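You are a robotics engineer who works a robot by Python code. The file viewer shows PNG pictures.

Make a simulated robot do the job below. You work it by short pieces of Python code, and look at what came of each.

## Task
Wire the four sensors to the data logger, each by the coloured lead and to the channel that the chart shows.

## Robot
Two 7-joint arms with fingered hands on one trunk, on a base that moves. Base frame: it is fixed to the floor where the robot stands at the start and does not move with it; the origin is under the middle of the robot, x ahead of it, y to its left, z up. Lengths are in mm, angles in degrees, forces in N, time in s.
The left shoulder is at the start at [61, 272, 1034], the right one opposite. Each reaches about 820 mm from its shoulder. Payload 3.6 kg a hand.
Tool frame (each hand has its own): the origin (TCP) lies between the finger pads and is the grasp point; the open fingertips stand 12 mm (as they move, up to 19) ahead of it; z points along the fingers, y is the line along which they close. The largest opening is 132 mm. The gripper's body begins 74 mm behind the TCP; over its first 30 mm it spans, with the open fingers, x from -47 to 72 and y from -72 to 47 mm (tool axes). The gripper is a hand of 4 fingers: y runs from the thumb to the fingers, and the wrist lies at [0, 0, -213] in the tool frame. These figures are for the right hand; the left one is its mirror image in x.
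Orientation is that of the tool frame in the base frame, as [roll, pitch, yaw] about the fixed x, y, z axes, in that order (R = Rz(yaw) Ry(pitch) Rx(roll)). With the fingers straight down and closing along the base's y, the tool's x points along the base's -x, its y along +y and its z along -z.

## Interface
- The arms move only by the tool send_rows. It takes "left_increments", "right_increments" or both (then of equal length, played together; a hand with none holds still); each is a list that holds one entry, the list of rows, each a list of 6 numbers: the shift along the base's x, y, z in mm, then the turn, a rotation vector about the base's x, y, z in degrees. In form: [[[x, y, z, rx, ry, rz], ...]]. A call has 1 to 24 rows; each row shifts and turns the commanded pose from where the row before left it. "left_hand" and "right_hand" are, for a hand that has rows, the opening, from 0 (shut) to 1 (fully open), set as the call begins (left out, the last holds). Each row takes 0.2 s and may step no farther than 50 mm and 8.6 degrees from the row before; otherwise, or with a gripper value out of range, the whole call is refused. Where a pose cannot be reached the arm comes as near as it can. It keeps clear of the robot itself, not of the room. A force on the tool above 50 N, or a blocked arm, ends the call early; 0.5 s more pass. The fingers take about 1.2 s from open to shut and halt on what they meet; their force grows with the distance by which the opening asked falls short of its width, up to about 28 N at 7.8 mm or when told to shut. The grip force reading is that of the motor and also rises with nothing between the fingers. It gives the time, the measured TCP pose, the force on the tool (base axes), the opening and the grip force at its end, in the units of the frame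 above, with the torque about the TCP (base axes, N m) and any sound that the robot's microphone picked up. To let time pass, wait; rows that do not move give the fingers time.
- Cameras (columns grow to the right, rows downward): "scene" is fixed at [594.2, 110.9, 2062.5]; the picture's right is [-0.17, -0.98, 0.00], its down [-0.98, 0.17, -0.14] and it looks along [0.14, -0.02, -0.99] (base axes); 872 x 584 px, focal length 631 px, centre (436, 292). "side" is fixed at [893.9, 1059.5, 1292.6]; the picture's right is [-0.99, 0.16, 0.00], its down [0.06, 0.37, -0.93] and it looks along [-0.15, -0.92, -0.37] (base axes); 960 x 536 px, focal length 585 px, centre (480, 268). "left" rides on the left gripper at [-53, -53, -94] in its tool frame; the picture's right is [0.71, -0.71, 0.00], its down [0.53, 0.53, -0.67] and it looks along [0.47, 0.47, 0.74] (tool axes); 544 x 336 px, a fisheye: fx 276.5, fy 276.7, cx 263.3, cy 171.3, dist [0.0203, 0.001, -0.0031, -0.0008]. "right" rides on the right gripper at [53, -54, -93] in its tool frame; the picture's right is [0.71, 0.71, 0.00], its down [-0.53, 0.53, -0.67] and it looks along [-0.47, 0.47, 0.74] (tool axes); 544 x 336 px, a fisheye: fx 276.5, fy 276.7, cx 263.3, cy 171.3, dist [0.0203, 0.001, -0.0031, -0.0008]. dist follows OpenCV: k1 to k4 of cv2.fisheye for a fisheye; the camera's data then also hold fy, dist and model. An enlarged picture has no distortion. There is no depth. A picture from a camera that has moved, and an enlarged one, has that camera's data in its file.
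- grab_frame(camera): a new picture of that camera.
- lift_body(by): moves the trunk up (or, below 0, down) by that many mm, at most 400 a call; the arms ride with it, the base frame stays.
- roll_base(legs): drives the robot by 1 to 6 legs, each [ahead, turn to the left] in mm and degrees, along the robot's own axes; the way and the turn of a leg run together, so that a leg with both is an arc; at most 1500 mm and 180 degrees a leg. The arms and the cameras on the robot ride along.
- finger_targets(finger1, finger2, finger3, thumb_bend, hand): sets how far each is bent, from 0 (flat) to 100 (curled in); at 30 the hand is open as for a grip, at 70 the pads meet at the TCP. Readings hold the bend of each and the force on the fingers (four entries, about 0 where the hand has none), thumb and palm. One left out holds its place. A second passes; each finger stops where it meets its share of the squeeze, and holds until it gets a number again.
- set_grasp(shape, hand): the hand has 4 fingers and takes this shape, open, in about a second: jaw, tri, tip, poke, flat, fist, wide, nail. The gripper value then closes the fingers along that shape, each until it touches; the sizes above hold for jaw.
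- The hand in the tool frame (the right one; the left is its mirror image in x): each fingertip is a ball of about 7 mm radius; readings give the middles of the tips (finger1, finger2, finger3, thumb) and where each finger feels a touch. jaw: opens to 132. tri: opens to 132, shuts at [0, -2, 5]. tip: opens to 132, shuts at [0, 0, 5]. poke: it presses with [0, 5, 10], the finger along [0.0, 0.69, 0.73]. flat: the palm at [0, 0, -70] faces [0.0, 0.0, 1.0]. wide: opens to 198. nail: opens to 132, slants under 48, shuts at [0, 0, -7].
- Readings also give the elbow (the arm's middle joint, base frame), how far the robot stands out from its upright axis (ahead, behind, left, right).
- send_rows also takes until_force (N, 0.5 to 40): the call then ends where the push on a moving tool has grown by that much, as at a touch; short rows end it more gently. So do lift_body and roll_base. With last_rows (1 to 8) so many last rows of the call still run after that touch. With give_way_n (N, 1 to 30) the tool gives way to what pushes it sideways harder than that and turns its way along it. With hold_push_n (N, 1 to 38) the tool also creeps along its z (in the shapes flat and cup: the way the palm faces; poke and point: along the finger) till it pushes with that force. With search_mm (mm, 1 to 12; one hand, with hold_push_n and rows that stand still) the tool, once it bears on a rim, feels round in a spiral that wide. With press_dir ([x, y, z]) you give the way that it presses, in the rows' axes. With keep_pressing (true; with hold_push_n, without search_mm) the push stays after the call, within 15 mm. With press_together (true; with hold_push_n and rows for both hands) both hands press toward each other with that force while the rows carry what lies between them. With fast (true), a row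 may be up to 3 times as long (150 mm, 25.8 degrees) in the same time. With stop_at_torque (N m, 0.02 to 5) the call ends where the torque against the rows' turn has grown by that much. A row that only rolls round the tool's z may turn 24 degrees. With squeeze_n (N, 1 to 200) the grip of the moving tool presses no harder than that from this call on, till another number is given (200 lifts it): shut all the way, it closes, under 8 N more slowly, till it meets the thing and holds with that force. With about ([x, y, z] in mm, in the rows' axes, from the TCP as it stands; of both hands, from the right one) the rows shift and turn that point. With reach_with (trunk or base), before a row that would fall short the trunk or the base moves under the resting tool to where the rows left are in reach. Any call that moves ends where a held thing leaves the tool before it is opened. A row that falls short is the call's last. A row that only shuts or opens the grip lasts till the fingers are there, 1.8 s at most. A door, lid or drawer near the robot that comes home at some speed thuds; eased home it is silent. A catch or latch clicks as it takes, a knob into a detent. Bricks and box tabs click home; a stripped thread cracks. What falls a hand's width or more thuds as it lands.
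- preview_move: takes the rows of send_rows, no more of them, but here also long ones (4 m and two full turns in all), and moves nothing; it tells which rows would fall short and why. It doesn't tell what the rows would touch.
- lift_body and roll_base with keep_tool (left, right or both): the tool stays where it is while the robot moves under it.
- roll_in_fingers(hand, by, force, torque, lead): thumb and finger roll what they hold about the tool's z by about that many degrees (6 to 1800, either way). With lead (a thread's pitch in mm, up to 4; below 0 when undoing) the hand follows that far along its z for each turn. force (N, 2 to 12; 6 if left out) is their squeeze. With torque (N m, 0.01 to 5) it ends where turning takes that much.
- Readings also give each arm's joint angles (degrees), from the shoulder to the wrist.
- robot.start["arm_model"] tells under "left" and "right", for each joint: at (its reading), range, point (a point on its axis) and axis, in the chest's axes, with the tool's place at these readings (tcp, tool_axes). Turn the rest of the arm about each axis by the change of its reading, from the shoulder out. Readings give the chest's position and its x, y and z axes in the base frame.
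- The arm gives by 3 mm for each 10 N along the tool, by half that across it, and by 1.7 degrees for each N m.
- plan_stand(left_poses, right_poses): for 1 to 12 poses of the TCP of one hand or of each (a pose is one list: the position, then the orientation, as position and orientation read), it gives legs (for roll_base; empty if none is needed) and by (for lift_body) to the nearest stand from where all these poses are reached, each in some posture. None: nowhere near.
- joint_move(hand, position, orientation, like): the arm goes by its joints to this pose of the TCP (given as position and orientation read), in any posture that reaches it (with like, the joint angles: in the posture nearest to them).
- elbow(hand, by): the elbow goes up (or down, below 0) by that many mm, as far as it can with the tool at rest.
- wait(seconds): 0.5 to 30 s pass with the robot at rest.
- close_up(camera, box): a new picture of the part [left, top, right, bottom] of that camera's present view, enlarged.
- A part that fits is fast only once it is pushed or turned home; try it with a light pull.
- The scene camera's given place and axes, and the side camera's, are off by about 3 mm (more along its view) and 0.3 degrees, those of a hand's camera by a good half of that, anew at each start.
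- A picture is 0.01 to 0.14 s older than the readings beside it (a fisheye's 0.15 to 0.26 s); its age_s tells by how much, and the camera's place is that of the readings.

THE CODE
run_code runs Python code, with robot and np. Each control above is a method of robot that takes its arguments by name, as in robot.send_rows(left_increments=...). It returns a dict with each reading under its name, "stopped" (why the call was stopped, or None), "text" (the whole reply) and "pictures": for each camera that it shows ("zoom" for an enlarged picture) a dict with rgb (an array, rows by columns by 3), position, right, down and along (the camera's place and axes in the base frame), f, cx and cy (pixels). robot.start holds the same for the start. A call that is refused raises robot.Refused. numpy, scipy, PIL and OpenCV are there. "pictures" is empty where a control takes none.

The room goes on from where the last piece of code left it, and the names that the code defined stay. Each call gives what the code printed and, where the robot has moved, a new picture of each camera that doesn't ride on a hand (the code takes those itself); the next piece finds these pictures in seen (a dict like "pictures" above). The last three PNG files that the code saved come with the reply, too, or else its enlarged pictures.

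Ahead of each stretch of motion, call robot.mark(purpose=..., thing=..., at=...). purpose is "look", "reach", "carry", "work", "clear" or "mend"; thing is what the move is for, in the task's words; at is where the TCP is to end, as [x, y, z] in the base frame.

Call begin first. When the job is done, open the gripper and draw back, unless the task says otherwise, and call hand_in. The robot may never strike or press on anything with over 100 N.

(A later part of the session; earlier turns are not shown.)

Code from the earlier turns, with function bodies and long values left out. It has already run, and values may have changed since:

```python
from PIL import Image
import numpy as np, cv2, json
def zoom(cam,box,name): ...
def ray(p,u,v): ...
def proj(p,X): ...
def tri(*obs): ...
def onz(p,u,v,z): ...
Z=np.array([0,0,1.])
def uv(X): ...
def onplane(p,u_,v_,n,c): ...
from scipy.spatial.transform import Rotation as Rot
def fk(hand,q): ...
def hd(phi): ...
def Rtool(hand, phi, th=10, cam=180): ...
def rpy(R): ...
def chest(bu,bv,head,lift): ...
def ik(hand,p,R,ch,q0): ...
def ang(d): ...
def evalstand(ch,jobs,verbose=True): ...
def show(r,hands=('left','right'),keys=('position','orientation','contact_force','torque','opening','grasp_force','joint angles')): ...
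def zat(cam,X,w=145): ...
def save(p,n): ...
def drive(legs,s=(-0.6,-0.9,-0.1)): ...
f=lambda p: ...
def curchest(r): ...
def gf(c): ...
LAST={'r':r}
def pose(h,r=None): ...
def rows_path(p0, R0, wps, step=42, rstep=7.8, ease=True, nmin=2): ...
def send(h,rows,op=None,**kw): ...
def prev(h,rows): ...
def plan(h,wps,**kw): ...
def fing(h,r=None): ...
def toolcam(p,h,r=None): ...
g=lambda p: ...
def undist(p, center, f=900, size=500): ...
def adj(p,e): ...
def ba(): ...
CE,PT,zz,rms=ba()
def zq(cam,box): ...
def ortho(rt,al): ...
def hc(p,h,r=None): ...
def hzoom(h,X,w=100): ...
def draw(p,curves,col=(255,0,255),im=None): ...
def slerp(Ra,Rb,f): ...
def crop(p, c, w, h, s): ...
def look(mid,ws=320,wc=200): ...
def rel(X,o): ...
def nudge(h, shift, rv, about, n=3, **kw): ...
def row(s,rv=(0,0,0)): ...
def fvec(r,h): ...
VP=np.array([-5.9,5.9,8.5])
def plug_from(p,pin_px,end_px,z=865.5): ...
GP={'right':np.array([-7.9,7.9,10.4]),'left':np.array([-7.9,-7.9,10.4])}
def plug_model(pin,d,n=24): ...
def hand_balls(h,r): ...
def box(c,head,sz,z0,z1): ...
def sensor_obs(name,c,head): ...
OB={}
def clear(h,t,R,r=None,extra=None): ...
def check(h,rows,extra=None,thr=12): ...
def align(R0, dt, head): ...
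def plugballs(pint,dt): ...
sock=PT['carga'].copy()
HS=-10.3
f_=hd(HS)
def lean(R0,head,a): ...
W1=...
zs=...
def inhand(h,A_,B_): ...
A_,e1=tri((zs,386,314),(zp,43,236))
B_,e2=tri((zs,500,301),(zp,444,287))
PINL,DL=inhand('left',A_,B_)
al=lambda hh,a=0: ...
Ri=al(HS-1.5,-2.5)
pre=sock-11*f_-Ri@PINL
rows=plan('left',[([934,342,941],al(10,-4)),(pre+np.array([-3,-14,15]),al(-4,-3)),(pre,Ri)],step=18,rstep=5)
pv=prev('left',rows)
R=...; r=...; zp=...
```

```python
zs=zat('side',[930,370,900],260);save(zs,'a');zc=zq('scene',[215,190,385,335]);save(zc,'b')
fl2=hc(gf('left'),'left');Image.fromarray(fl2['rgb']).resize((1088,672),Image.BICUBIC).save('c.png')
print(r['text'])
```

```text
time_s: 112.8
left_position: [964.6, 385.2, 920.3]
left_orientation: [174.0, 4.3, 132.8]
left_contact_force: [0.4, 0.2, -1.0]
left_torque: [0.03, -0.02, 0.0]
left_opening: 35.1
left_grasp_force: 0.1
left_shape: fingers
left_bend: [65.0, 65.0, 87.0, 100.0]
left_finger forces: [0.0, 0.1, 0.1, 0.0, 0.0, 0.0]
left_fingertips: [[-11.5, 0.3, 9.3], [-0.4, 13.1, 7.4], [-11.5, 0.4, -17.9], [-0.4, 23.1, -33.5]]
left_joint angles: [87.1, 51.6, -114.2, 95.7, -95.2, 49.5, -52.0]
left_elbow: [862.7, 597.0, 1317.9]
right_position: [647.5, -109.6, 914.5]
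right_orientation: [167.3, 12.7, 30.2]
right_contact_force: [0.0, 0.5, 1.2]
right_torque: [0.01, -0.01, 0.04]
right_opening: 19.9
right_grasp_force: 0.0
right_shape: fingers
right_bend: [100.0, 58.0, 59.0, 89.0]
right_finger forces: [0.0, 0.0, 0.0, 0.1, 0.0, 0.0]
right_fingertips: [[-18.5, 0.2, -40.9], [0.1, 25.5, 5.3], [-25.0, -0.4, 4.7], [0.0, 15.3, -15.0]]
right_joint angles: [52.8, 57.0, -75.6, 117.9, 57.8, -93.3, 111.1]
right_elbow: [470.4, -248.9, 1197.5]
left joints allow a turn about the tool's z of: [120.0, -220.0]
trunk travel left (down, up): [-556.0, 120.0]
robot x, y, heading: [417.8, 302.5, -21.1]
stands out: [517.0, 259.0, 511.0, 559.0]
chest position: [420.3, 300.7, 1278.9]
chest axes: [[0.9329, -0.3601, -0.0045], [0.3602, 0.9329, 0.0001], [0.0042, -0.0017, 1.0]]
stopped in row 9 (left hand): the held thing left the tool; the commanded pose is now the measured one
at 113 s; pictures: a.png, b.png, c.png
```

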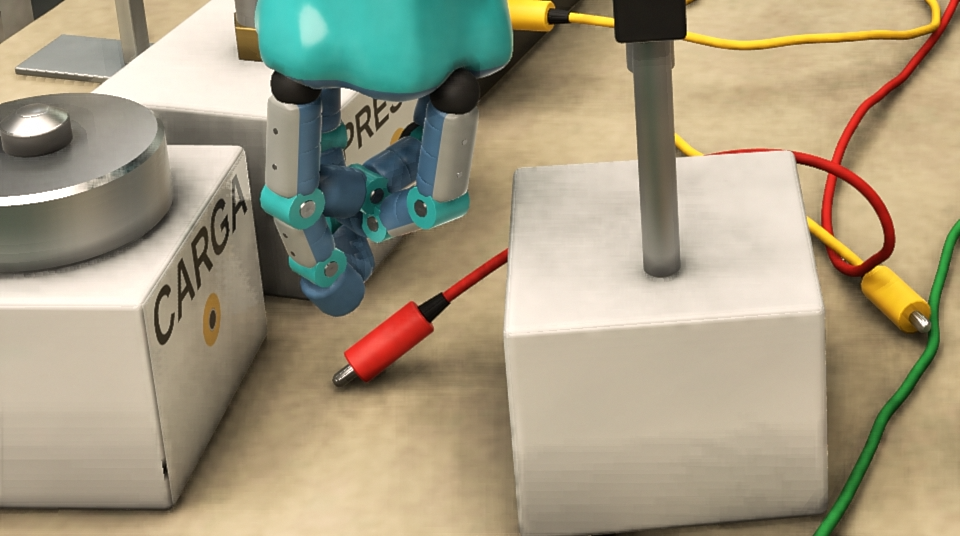

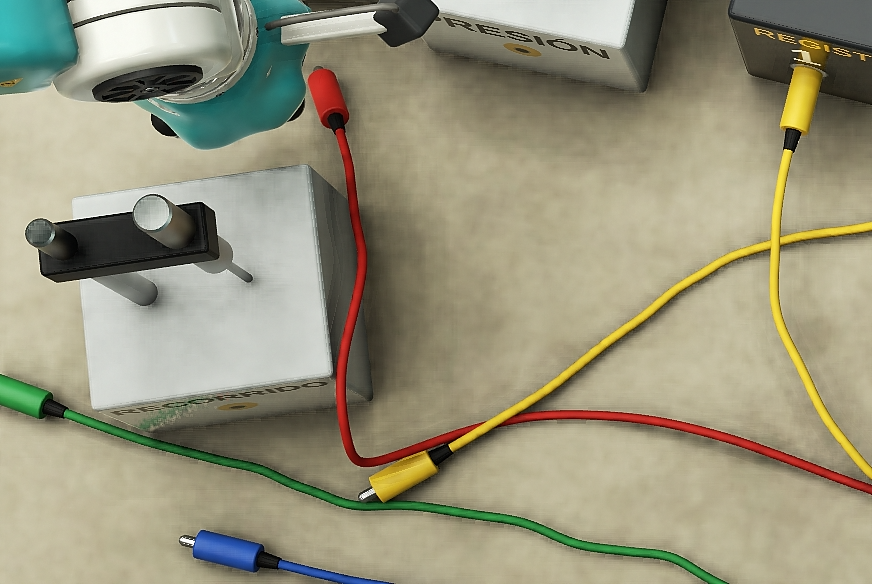

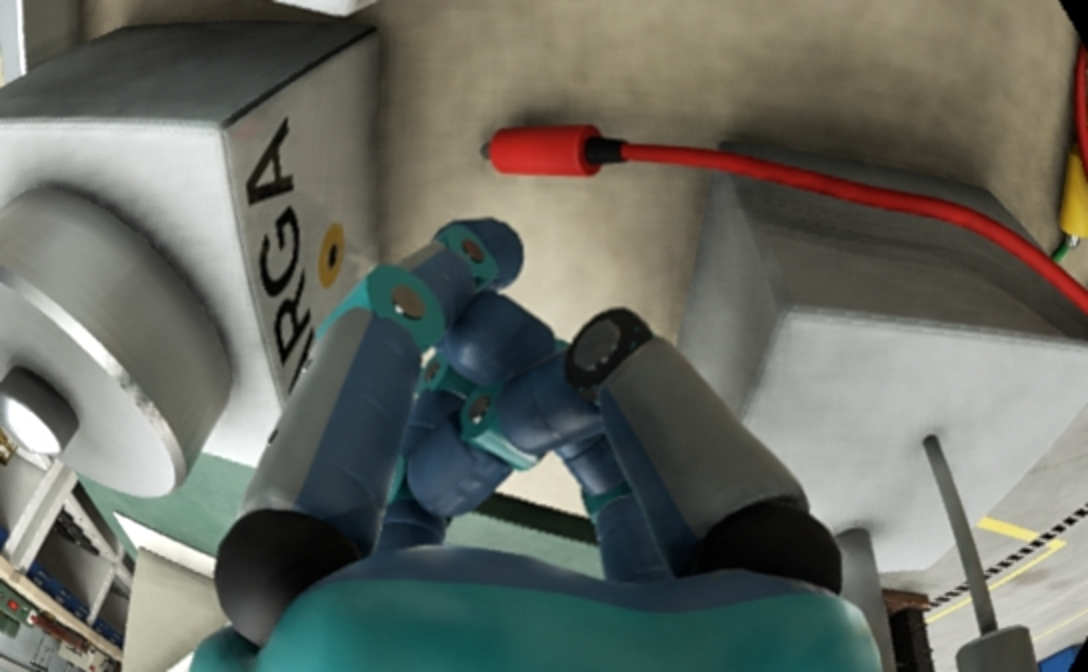

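```python
A_,e1=tri((zs,334,382),(fl2,240.5,75.5),(zc,317,66));B_,e2=tri((zs,447,296),(fl2,311.5,75.5),(zc,339,129));d=(A_-B_)/np.linalg.norm(A_-B_)
print(A_,B_,e1,e2,np.linalg.norm(A_-B_),ang(d),np.degrees(np.arcsin(d[2])))
print('corners',onz(zc,307,165,936),onz(fl2,396,154.5,936),'pres',onz(fl2,172,7,936),'cFR',onz(fl2,111,62,936))
for q1,q2 in [((500,255),(345,158)),]: print(tri((zs,*q1),(zc,*q2)))
ropen=dict(r);ropen['left_bend']=[60,60,88,100];ropen['left_fingertips']=[[-24,0,5],[0,24,5],[-12,0,-18],[0,23.5,-34]]
GD=np.array([-7.9,7.9,8.0])
def grasp_pose(pin,d,s,theq,yaw,roll,cam=-90,h='left',gp=GD):
    ph=ang(d);pit=np.degrees(np.arcsin(d[2]))
    Rr=Rtool(h,ph,theq+pit,cam);Rr=Rot.from_rotvec(d*np.radians(roll)).as_matrix()@Rr;Rr=Rot.from_euler('z',yaw,degrees=True).as_matrix()@Rr
    return pin-s*d-Rr@gp,Rr
best=[]
for s in (27,30,33):
  for theq in (12,16,20,24):
    for yaw in (-8,-4,0,4,8):
      for roll in (-30,-20,-10,0,10,20,30):
        tg,Rg=grasp_pose(A_,d,s,theq,yaw,roll);k,(c,p)=clear('left',tg,Rg,ropen);best.append((c,s,theq,yaw,roll,k,p))
best.sort(reverse=True)
for b in best[:12]: print(b)
print([b for b in best if b[3]==0][:6])
```

```text
[984.6 373.1 860.3] [943.9 361.6 884.8] [0.4, 0.3, 0.2] [1.0, 0.6, 0.4] 48.87729534252078 15.777919269872184 -30.08308026371937
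corners [915.  367.3 936. ] [915.  366.5 936. ] pres [985.2 318.8 936. ] cFR [1011.   333.4  936. ]
(array([924.5, 357.9, 898.2]), [1.4, 1.4])
(np.float64(3.1), 33, 12, -8, -10, 'rec', [35.0, 0.0, -28.0])
(np.float64(2.7), 27, 24, -8, 10, 'pres', [-52.0, 0.0, -31.0])
(np.float64(2.6), 30, 16, -8, -10, 'rec', [35.0, 0.0, -28.0])
(np.float64(2.5), 30, 12, -8, -10, 'carga', [-52.0, 0.0, -31.0])
(np.float64(2.3), 30, 12, -8, -20, 'rec', [35.0, 0.0, -28.0])
(np.float64(2.3), 27, 24, -8, 0, 'rec', [35.0, 0.0, -28.0])
(np.float64(2.2), 27, 20, -8, -10, 'rec', [35.0, 0.0, -28.0])
(np.float64(2.2), 27, 16, -8, -10, 'carga', [-52.0, 0.0, -31.0])
(np.float64(2.0), 27, 16, -8, -20, 'rec', [35.0, 0.0, -28.0])
(np.float64(1.6), 30, 20, -8, 0, 'col', [-67.0, -67.0, -105.0])
(np.float64(1.6), 30, 12, -4, -10, 'carga', [-52.0, 0.0, -31.0])
(np.float64(1.4), 33, 12, -4, -10, 'rec', [35.0, 0.0, -28.0])
[(np.float64(0.9), 30, 12, 0, -10, 'carga', [-52.0, 0.0, -31.0]), (np.float64(0.6), 27, 12, 0, -20, 'carga', [-52.0, 0.0, -31.0]), (np.float64(0.5), 27, 16, 0, -10, 'carga', [-52.0, 0.0, -31.0]), (np.float64(-0.1), 33, 12, 0, -10, 'rec', [35.0, 0.0, -28.0]), (np.float64(-0.4), 30, 16, 0, -10, 'rec', [35.0, 0.0, -28.0]), (np.float64(-0.6), 27, 20, 0, -10, 'rec', [35.0, 0.0, -28.0])]
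at 113 s; pictures: none, as the robot has not moved
```

```python
from scipy.optimize import minimize
OB['col']=box(PT['pres']+49*hd(-22.5),-22.5,(21,21),936,1012)
ropen['left_bend']=[60,60,88,100]
GD=np.array([-8.3,8.3,7.0])
def allclear(h,t,R,r):
    P,rad=hand_balls(h,r);W=t+P@R.T;o={}
    for k,(c,head,hs,z0,z1) in OB.items():
        q=(W[:,:2]-c)@np.stack([hd(head)[:2],hd(head+90)[:2]],1);dd=np.c_[np.abs(q)-hs,np.maximum(z0-W[:,2],W[:,2]-z1)]
        o[k]=round(float((np.linalg.norm(np.maximum(dd,0),axis=1)+np.minimum(dd.max(1),0)-rad).min()),1)
    return {k:v for k,v in o.items() if v<15}
res=[]
for s in (28,29.5,31,32.5):
  for theq in (13,15,17,19):
    for yaw in (-8,-6,-4,-2):
      for roll in (-16,-12,-8,-4,0):
        tg,Rg=grasp_pose(A_,d,s,theq,yaw,roll,gp=GD)
        c=min(clear('left',tg+Z*dz,Rg,ropen)[1][0] for dz in(0,10));res.append((c,s,theq,yaw,roll))
res.sort(reverse=True)
for y_ in(-8,-6,-4,-2): print([tuple(map(float,b)) for b in res if b[3]==y_][:4])
tg,Rg=grasp_pose(A_,d,31,15,-6,-12,gp=GD);print(tg,rpy(Rg))
for dz in (0,10,20,30): print(dz,allclear('left',tg+Z*dz,Rg,ropen))
```

```text
[(3.8, 31.0, 13.0, -8.0, -8.0), (3.6, 29.5, 15.0, -8.0, -8.0), (3.4, 29.5, 13.0, -8.0, -12.0), (3.4, 28.0, 17.0, -8.0, -8.0)]
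[(3.0, 31.0, 13.0, -6.0, -8.0), (2.9, 29.5, 13.0, -6.0, -12.0), (2.8, 29.5, 15.0, -6.0, -8.0), (2.8, 28.0, 15.0, -6.0, -12.0)]
[(2.4, 31.0, 13.0, -4.0, -4.0), (2.4, 28.0, 17.0, -4.0, -4.0), (2.3, 29.5, 15.0, -4.0, -4.0), (2.2, 32.5, 13.0, -4.0, -4.0)]
[(2.6, 31.0, 13.0, -2.0, -4.0), (2.4, 29.5, 15.0, -2.0, -4.0), (2.2, 28.0, 17.0, -2.0, -4.0), (1.8, 29.5, 13.0, -2.0, -8.0)]
[949.24 364.95 885.58] [-161.62   -3.45  148.87]
0 {'rec': 0.3, 'carga': 5.1}
10 {'rec': 0.3, 'carga': 5.1}
20 {'rec': 0.3, 'carga': 5.1}
30 {'rec': 3.4, 'carga': 6.3}
at 113 s; pictures: none, as the robot has not moved
```

```python
print(A_,d,sock,HS,GD,GP,VP)
save(gf('scene'),'s.png');save(gf('side'),'sd.png')
```

```text
[984.6 373.1 860.3] [ 0.83  0.24 -0.5 ] [1020.43  386.24  897.8 ] -10.3 [-8.3  8.3  7. ] {'right': array([-7.9,  7.9, 10.4]), 'left': array([-7.9,  7.9, 10.4])} [-5.9  5.9  8.5]
at 113 s; pictures: s.png.png, sd.png.png
```

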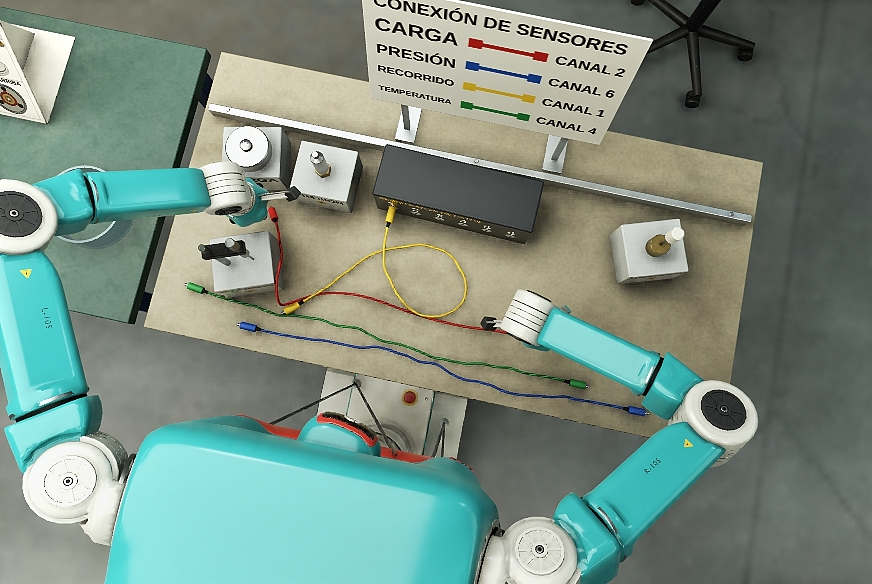

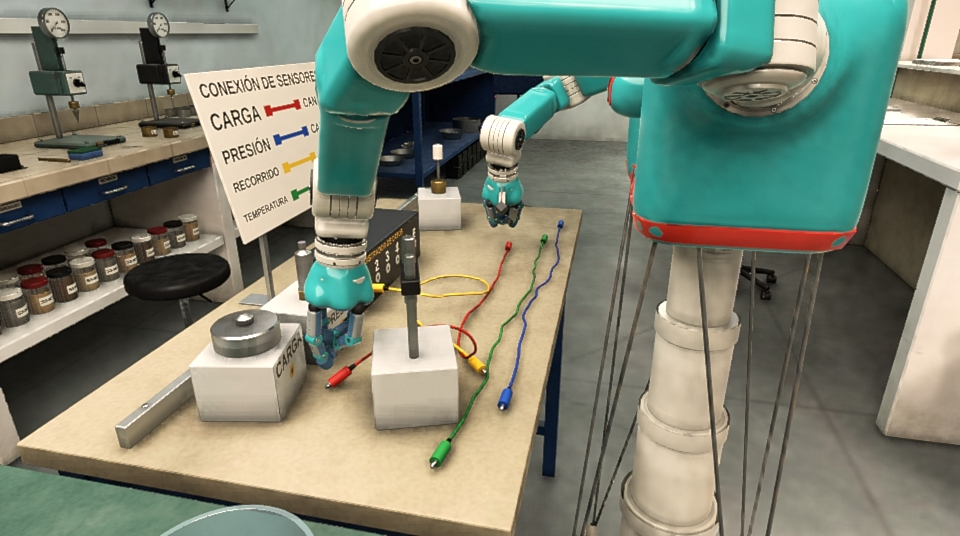

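```python
mid=A_-25*d
ps,pc=look(mid)
save(draw(ps,plug_model(A_,d),(0,255,255)),'a');save(draw(pc,plug_model(A_,d),(0,255,255)),'b')
g=hc(gf('left'),'left');save(cv2.resize(draw(g,plug_model(A_,d),(0,255,255)),None,fx=2,fy=2),'c')
print(LAST['r']['left_bend'])
```

```text
[65.0, 65.0, 87.0, 100.0]
at 113 s; pictures: a.png, b.png, c.png
```

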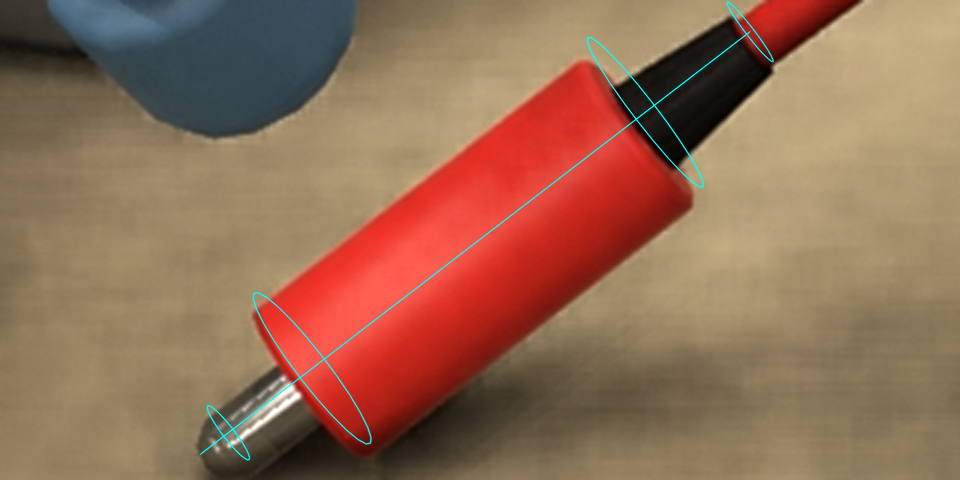

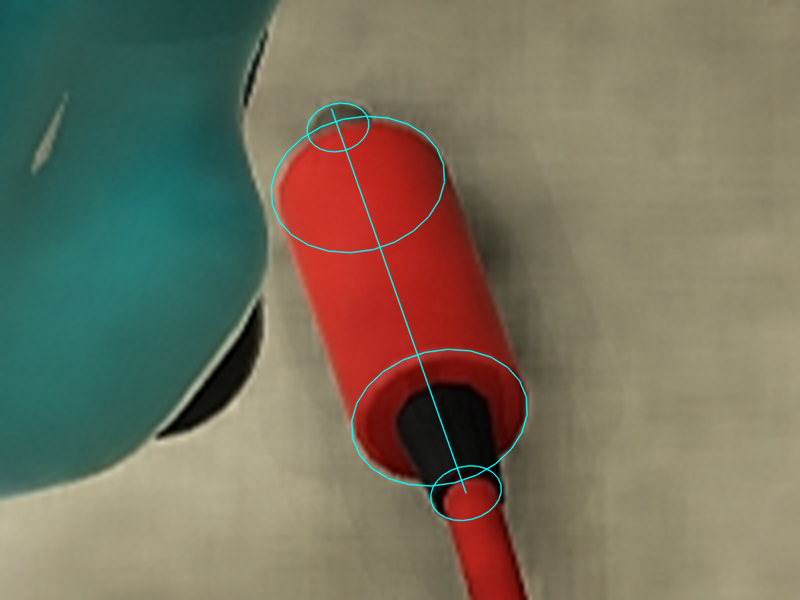

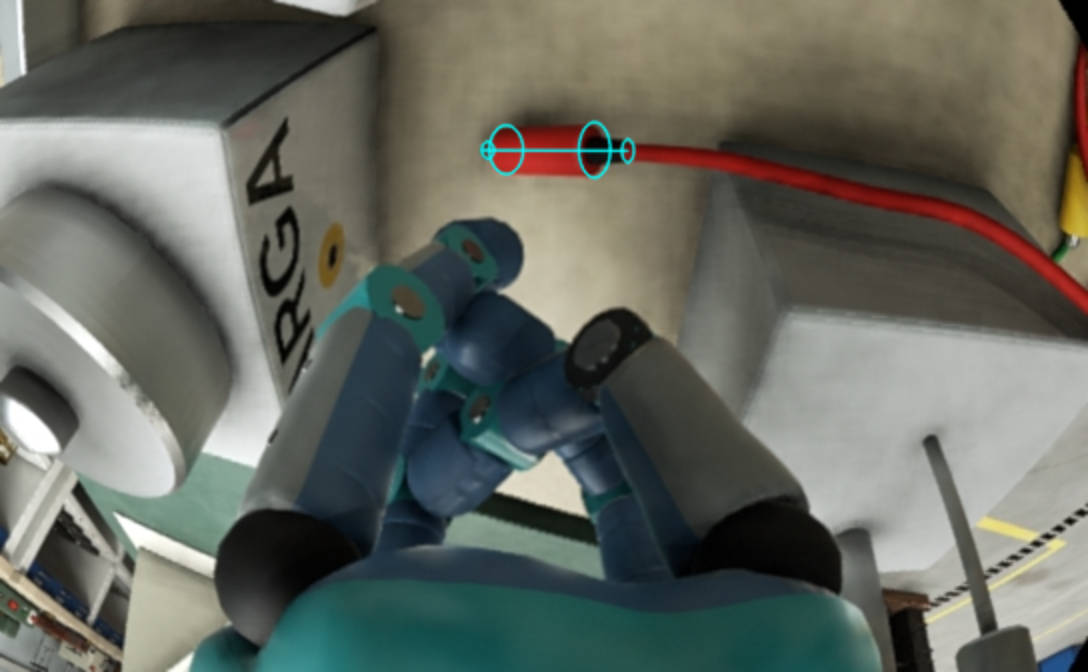

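```python
tg,Rg=grasp_pose(A_,d,31,13,-2,-4)
print(tg.round(1),Rot.from_matrix(Rg).as_euler('xyz',degrees=True).round(1),pose('left')[0])
t0,R0=pose('left')
print(np.degrees(Rot.from_matrix(Rg@R0.T).as_rotvec()).round(1))
wps=[(tg+np.array([0,0,25]),Rg),(tg,Rg)]
rows=plan('left',wps,step=12,rstep=5)
print(len(rows));print(np.array(rows))
t,R=t0.copy(),R0.copy()
for w in rows:
    t=t+np.array(w[:3]);R=Rot.from_rotvec(np.radians(w[3:])).as_matrix()@R
    print(t.round(0),allclear('left',t,R,ropen))
print(prev('left',rows))
for tp in ropen['left_fingertips'][:2]: print((tg+Rg@np.array(tp)).round(1))
```

```text
[950.6 364.2 886.8] [-165.3   -9.5  149. ] [964.6 385.2 920.3]
[-7.5 23.8 16.9]
9
[[ -2.1   -3.16  -0.06  -0.67   2.1    1.5 ]
 [ -3.83  -5.75  -0.52  -1.33   4.21   3.  ]
 [ -3.22  -4.84  -1.05  -1.33   4.21   3.  ]
 [ -2.5   -3.75  -1.59  -1.33   4.21   3.  ]
 [ -1.65  -2.48  -2.15  -1.33   4.21   3.  ]
 [ -0.69  -1.03  -2.72  -1.33   4.21   3.  ]
 [ -0.01  -0.02  -8.13  -0.2    0.62   0.44]
 [  0.     0.   -11.66   0.     0.     0.  ]
 [  0.     0.    -5.67   0.     0.     0.  ]]
[962. 382. 920.] {'rec': 12.6, 'carga': 13.2}
[959. 376. 920.] {'rec': 10.5, 'carga': 12.2}
[955. 371. 919.] {'rec': 8.9, 'carga': 11.0}
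[953. 368. 917.] {'rec': 7.6, 'carga': 7.9, 'col': 11.5}
[951. 365. 915.] {'rec': 6.6, 'carga': 4.5, 'col': 5.1}
[951. 364. 912.] {'rec': 6.1, 'carga': 2.2, 'col': 4.2}
[951. 364. 904.] {'rec': 3.6, 'carga': 1.9, 'col': 4.2}
[951. 364. 892.] {'rec': 3.6, 'carga': 1.9, 'disc': 14.6, 'col': 4.2}
[951. 364. 887.] {'rec': 3.6, 'carga': 1.9, 'disc': 13.3, 'col': 4.2}
every row is in reach
left fingertips at the last pose, as now bent (base frame): [[958.0, 358.0, 876.0], [955.0, 374.0, 876.0], [966.0, 361.0, 902.0], [971.0, 389.0, 913.0]]
[969.6 351.3 878. ]
[960.3 383.9 876. ]
at 113 s; pictures: scene, side
```

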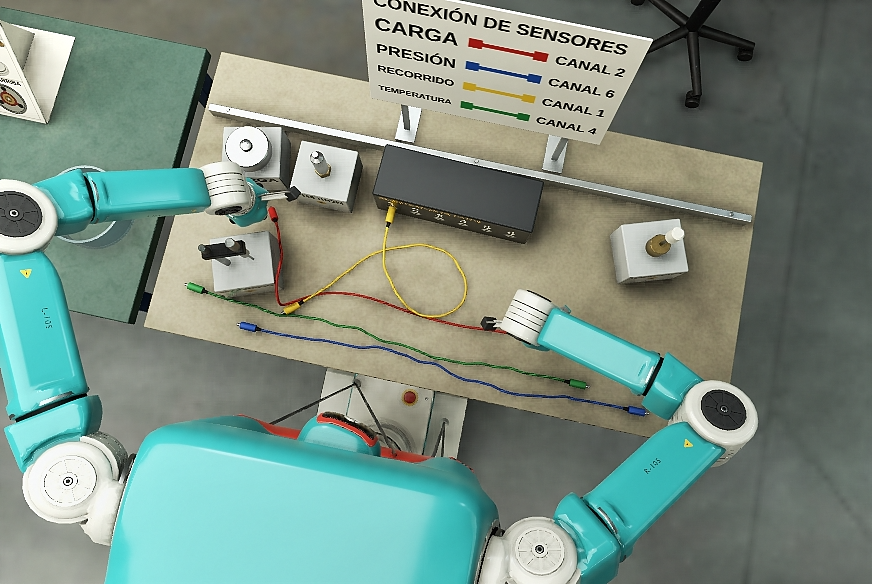

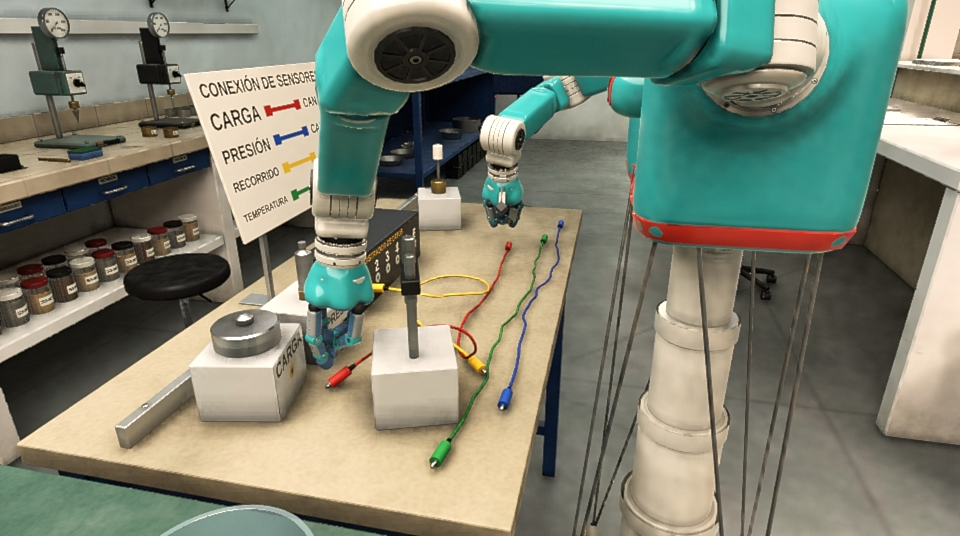

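```python
robot.mark(purpose='mend',thing='red lead, left plug',at=tg.round(0).tolist())
r=robot.finger_targets(finger1=60,finger2=60,hand='left');LAST['r']=r;fing('left')
rows=plan('left',[(tg+np.array([-0.5,0,22]),Rg),(tg,Rg)],step=12,rstep=5)
r=send('left',rows,until_force=4);show(r,['left']);fing('left')
ps,pc=look(A_-25*d,420)
save(draw(ps,plug_model(A_,d),(0,255,255)),'a')
g=hc(gf('left'),'left');save(cv2.resize(draw(g,plug_model(A_,d),(0,255,255)),None,fx=2,fy=2),'c')
```

```text
tips [[-23.2, -0.5, 5.9], [0.4, 22.4, 5.1], [-13.1, 0.5, -19.1], [-0.4, 24.2, -36.2]] bend [60.0, 60.0, 87.0, 100.0] ff [0.1, 0.1, 0.0, 0.0, 0.1, 0.0] []
t 116.9 stopped None
  left position [952.6, 364.2, 887.2]; orientation [-165.7, -9.7, 149.4]; contact_force [-0.2, -0.1, -0.2]; torque [0.0, 0.01, 0.0]; opening 38.0; grasp_force 0.1; joint angles [74.3, 46.8, -101.8, 72.9, -63.7, 58.2, -69.9]
  tips [[-23.2, -0.5, 5.9], [0.4, 22.4, 5.1], [-13.1, 0.5, -19.1], [-0.4, 24.2, -36.2]] bend [60.0, 60.0, 88.0, 100.0] ff [0.1, 0.0, 0.0, 0.0, 0.1, 0.0] []
at 117 s; pictures: scene, side, a.png, c.png
```

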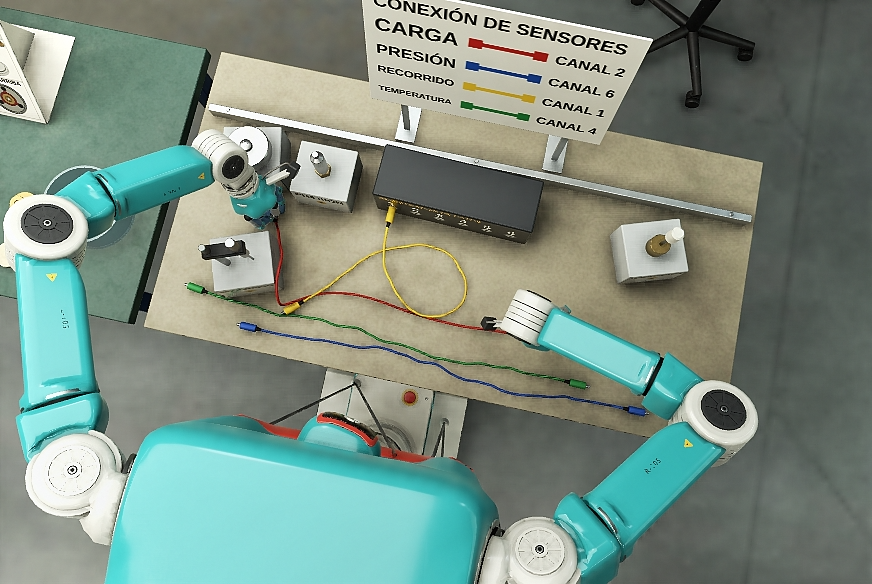

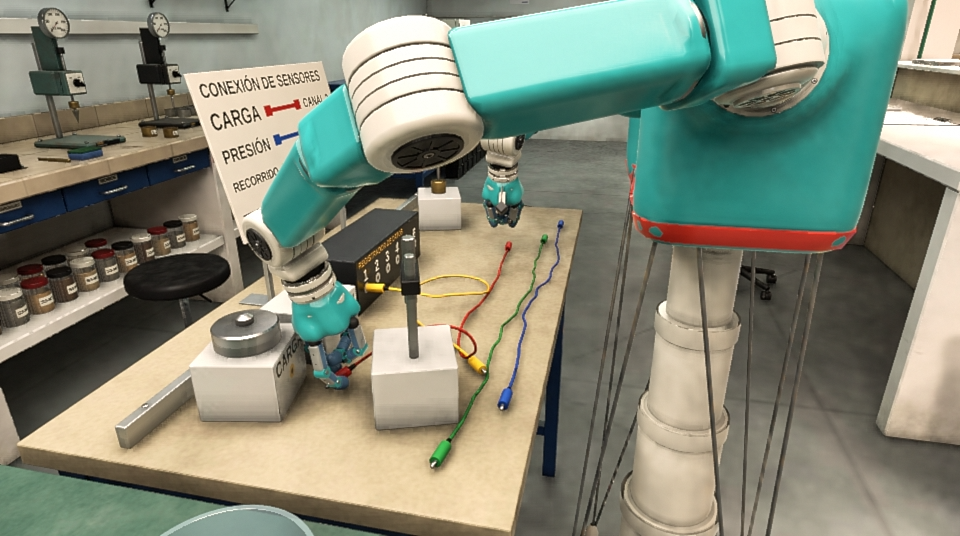

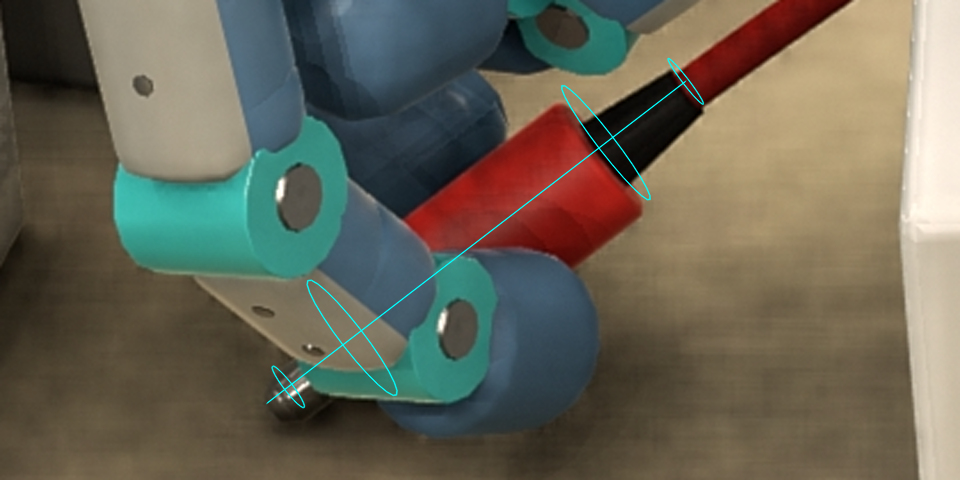

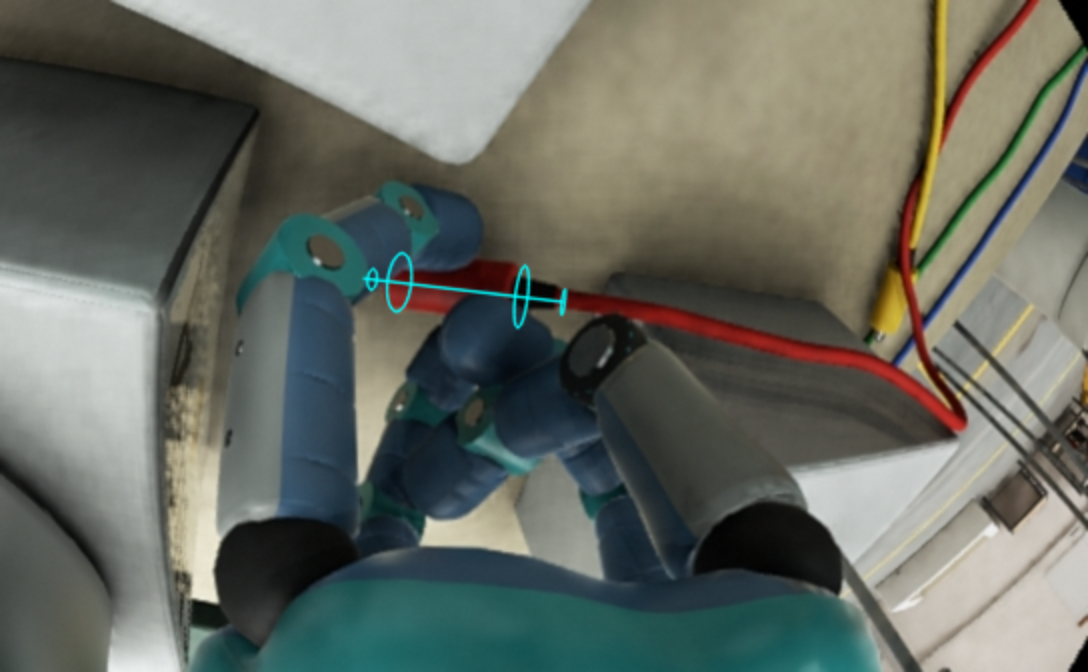

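```python
t,R=pose('left')
for s in (25,29,31,35): print(s,(R.T@(A_-s*d-t)).round(1))
r=robot.finger_targets(finger1=70,finger2=70,hand='left');LAST['r']=r;show(r,['left']);fing('left')
ps,pc=look(A_-25*d,420)
save(draw(ps,plug_model(A_,d),(0,255,255)),'a')
g=hc(gf('left'),'left');save(cv2.resize(draw(g,plug_model(A_,d),(0,255,255)),None,fx=2,fy=2),'c')
```

```text
25 [-10.4  11.2  10.4]
29 [-7.7  8.4  9.4]
31 [-6.4  7.   9. ]
35 [-3.7  4.2  8.1]
t 118.2 stopped None
  left position [952.6, 364.3, 887.3]; orientation [-165.8, -9.6, 149.3]; contact_force [-0.4, -0.1, 0.1]; torque [-0.04, -0.03, 0.0]; opening 36.9; grasp_force 4.3; joint angles [74.4, 46.8, -101.8, 73.0, -63.7, 58.2, -69.8]
  tips [[-13.5, 0.3, 8.7], [-0.4, 17.7, 11.4], [-13.1, 0.5, -19.1], [0.7, 23.5, -33.5]] bend [63.0, 61.0, 87.0, 100.0] ff [4.5, 4.7, 0.0, 0.0, 0.1, 0.0] [('left_touch', [[-10.7, 3.7, 10.6], [-2.8, 13.3, 11.3], None, None])]
at 118 s; pictures: scene, side, a.png, c.png
```

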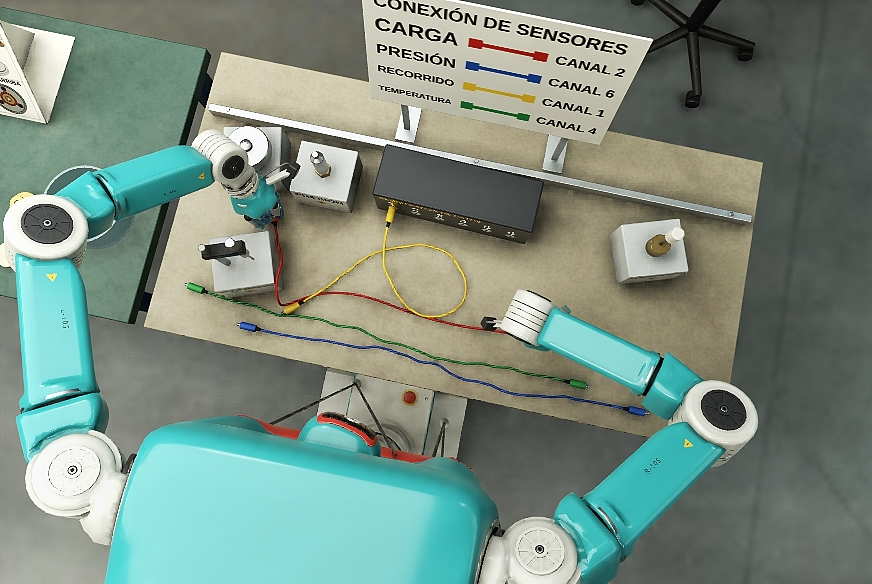

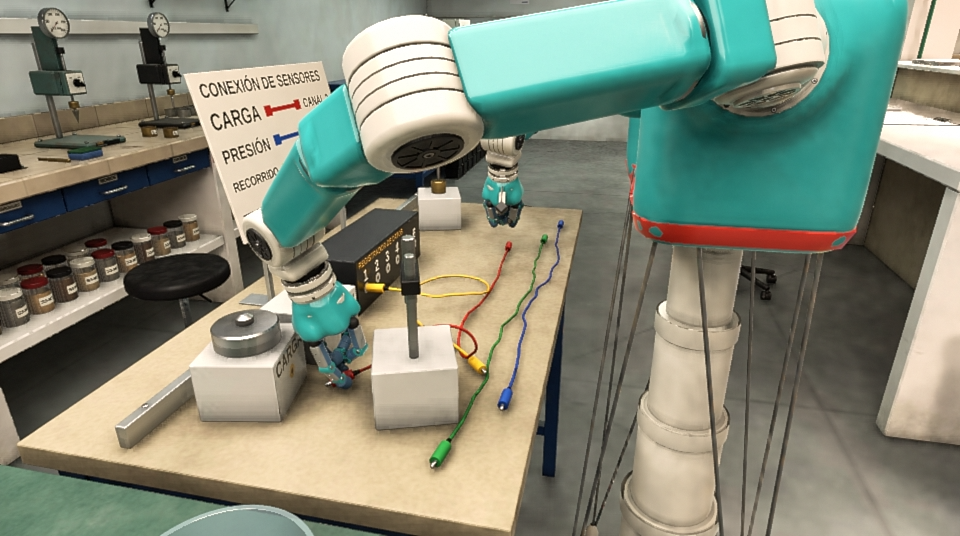

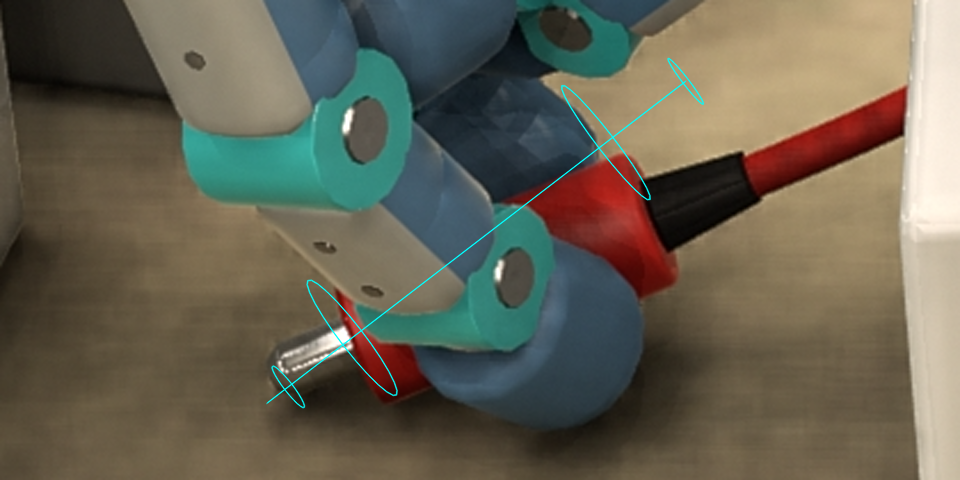

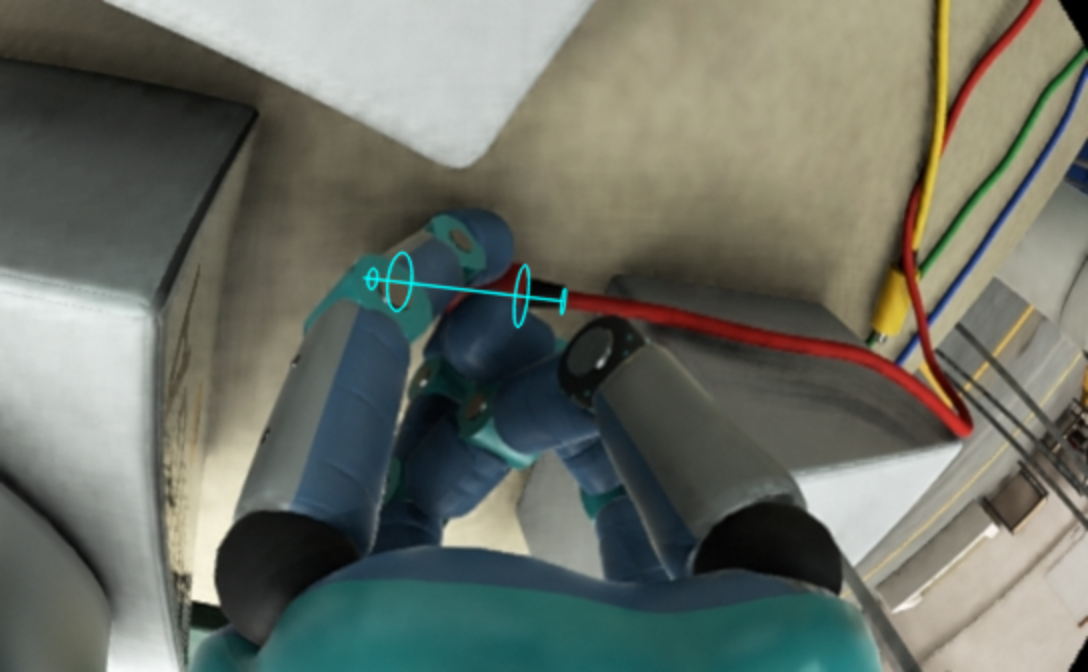

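```python
save(ps,'a')
hz=hzoom('left',A_-45*d,70);save(hz,'b');save(pc,'c')
print(hz['rgb'].shape)
t,R=pose('left')
for tp in r['left_fingertips'][:2]: print('tip',(t+R@np.array(tp)).round(1))
for tp in r['left_touch'][:2]: print('touch',(t+R@np.array(tp)).round(1))
```

```text
(544, 544, 3)
tip [961.9 356.6 876.7]
tip [958.1 377.8 872.1]
touch [960.6 360.7 874.5]
touch [958.1 372.8 872.8]
at 118 s; pictures: a.png, b.png, c.png
```

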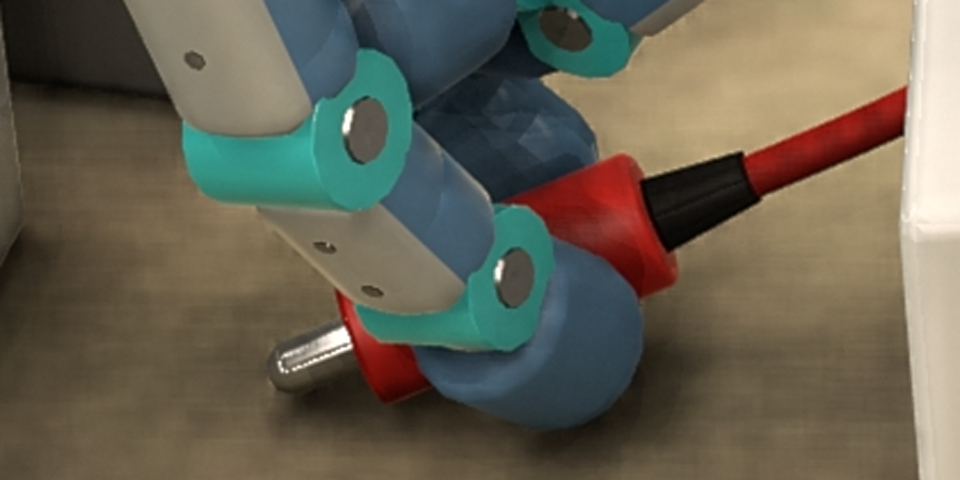

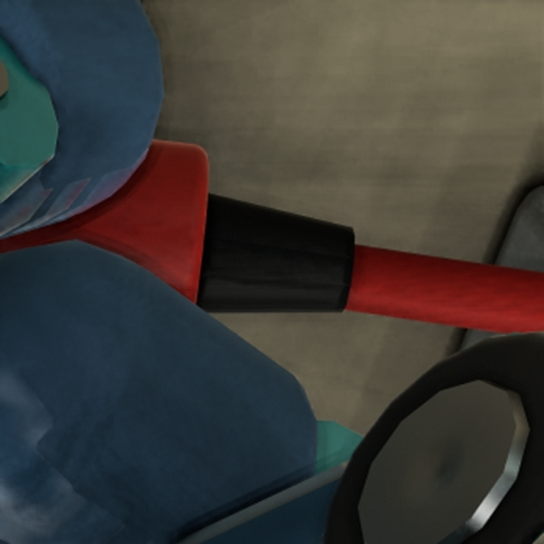

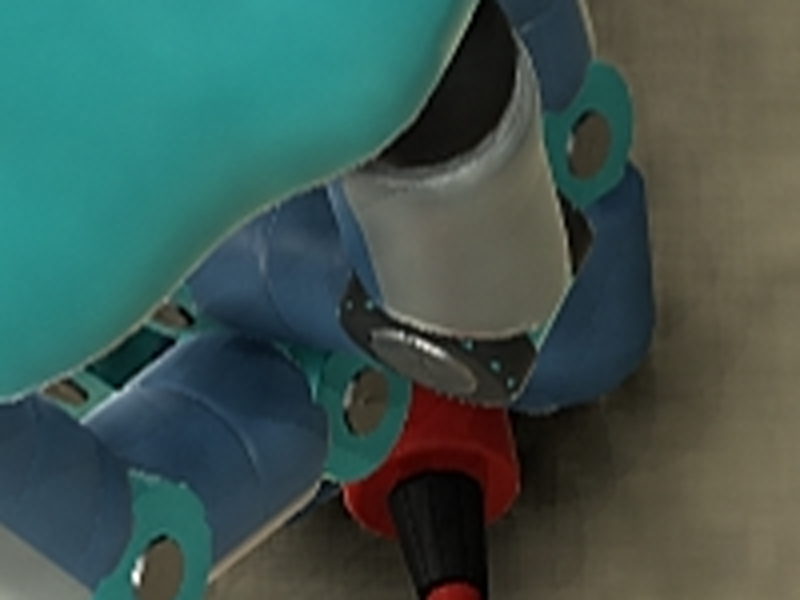

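```python
Bq,e=tri((ps,752,173),(hz,350,270),(pc,454,592));print(Bq,e)
Bq2,e=tri((ps,655,214),(hz,202,252),(pc,436,490));print(Bq2,e)
o,dd=ray(ps,268,377)
ts=np.linspace(600,900,3001);P=o+np.outer(ts,dd);L=np.linalg.norm(P-Bq,axis=1)
for i in np.where(np.diff(np.sign(L-49.5)))[0]: print(P[i].round(1), ang(P[i]-Bq).round(1), np.degrees(np.arcsin((P[i]-Bq)[2]/49.5)).round(1))
print(L.min(),P[L.argmin()])
```

```text
[938.  365.4 876.5] [0.4, 0.3, 0.1]
[947.4 366.4 873.5] [0.3, 0.3, 0.2]
[982.3 387.  872. ] 26.0 -5.2
[984.8 369.2 860.7] 4.6 -18.6
48.359381768210106 [983.57 377.99 866.31]
at 118 s; pictures: none, as the robot has not moved
```

```python
r=robot.finger_targets(finger1=60,finger2=60,hand='left');LAST['r']=r;show(r,['left']);fing('left')
ps,pc=look(A_-25*d,420)
hz=hzoom('left',A_-45*d,70)
save(ps,'a');save(hz,'b');save(pc,'c')
```

```text
t 119.6 stopped None
  left position [952.5, 364.2, 887.0]; orientation [-165.8, -9.6, 149.3]; contact_force [0.3, -0.2, -0.8]; torque [-0.01, 0.02, 0.0]; opening 37.3; grasp_force 0.1; joint angles [74.3, 46.8, -101.8, 72.9, -63.7, 58.2, -69.8]
  tips [[-23.4, 0.0, 5.6], [0.0, 22.6, 4.7], [-12.9, 0.7, -19.1], [0.0, 23.5, -35.1]] bend [60.0, 60.0, 88.0, 100.0] ff [0.1, 0.0, 0.0, 0.1, 0.1, 0.0] []
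at 120 s; pictures: scene, side, a.png, b.png, c.png
```

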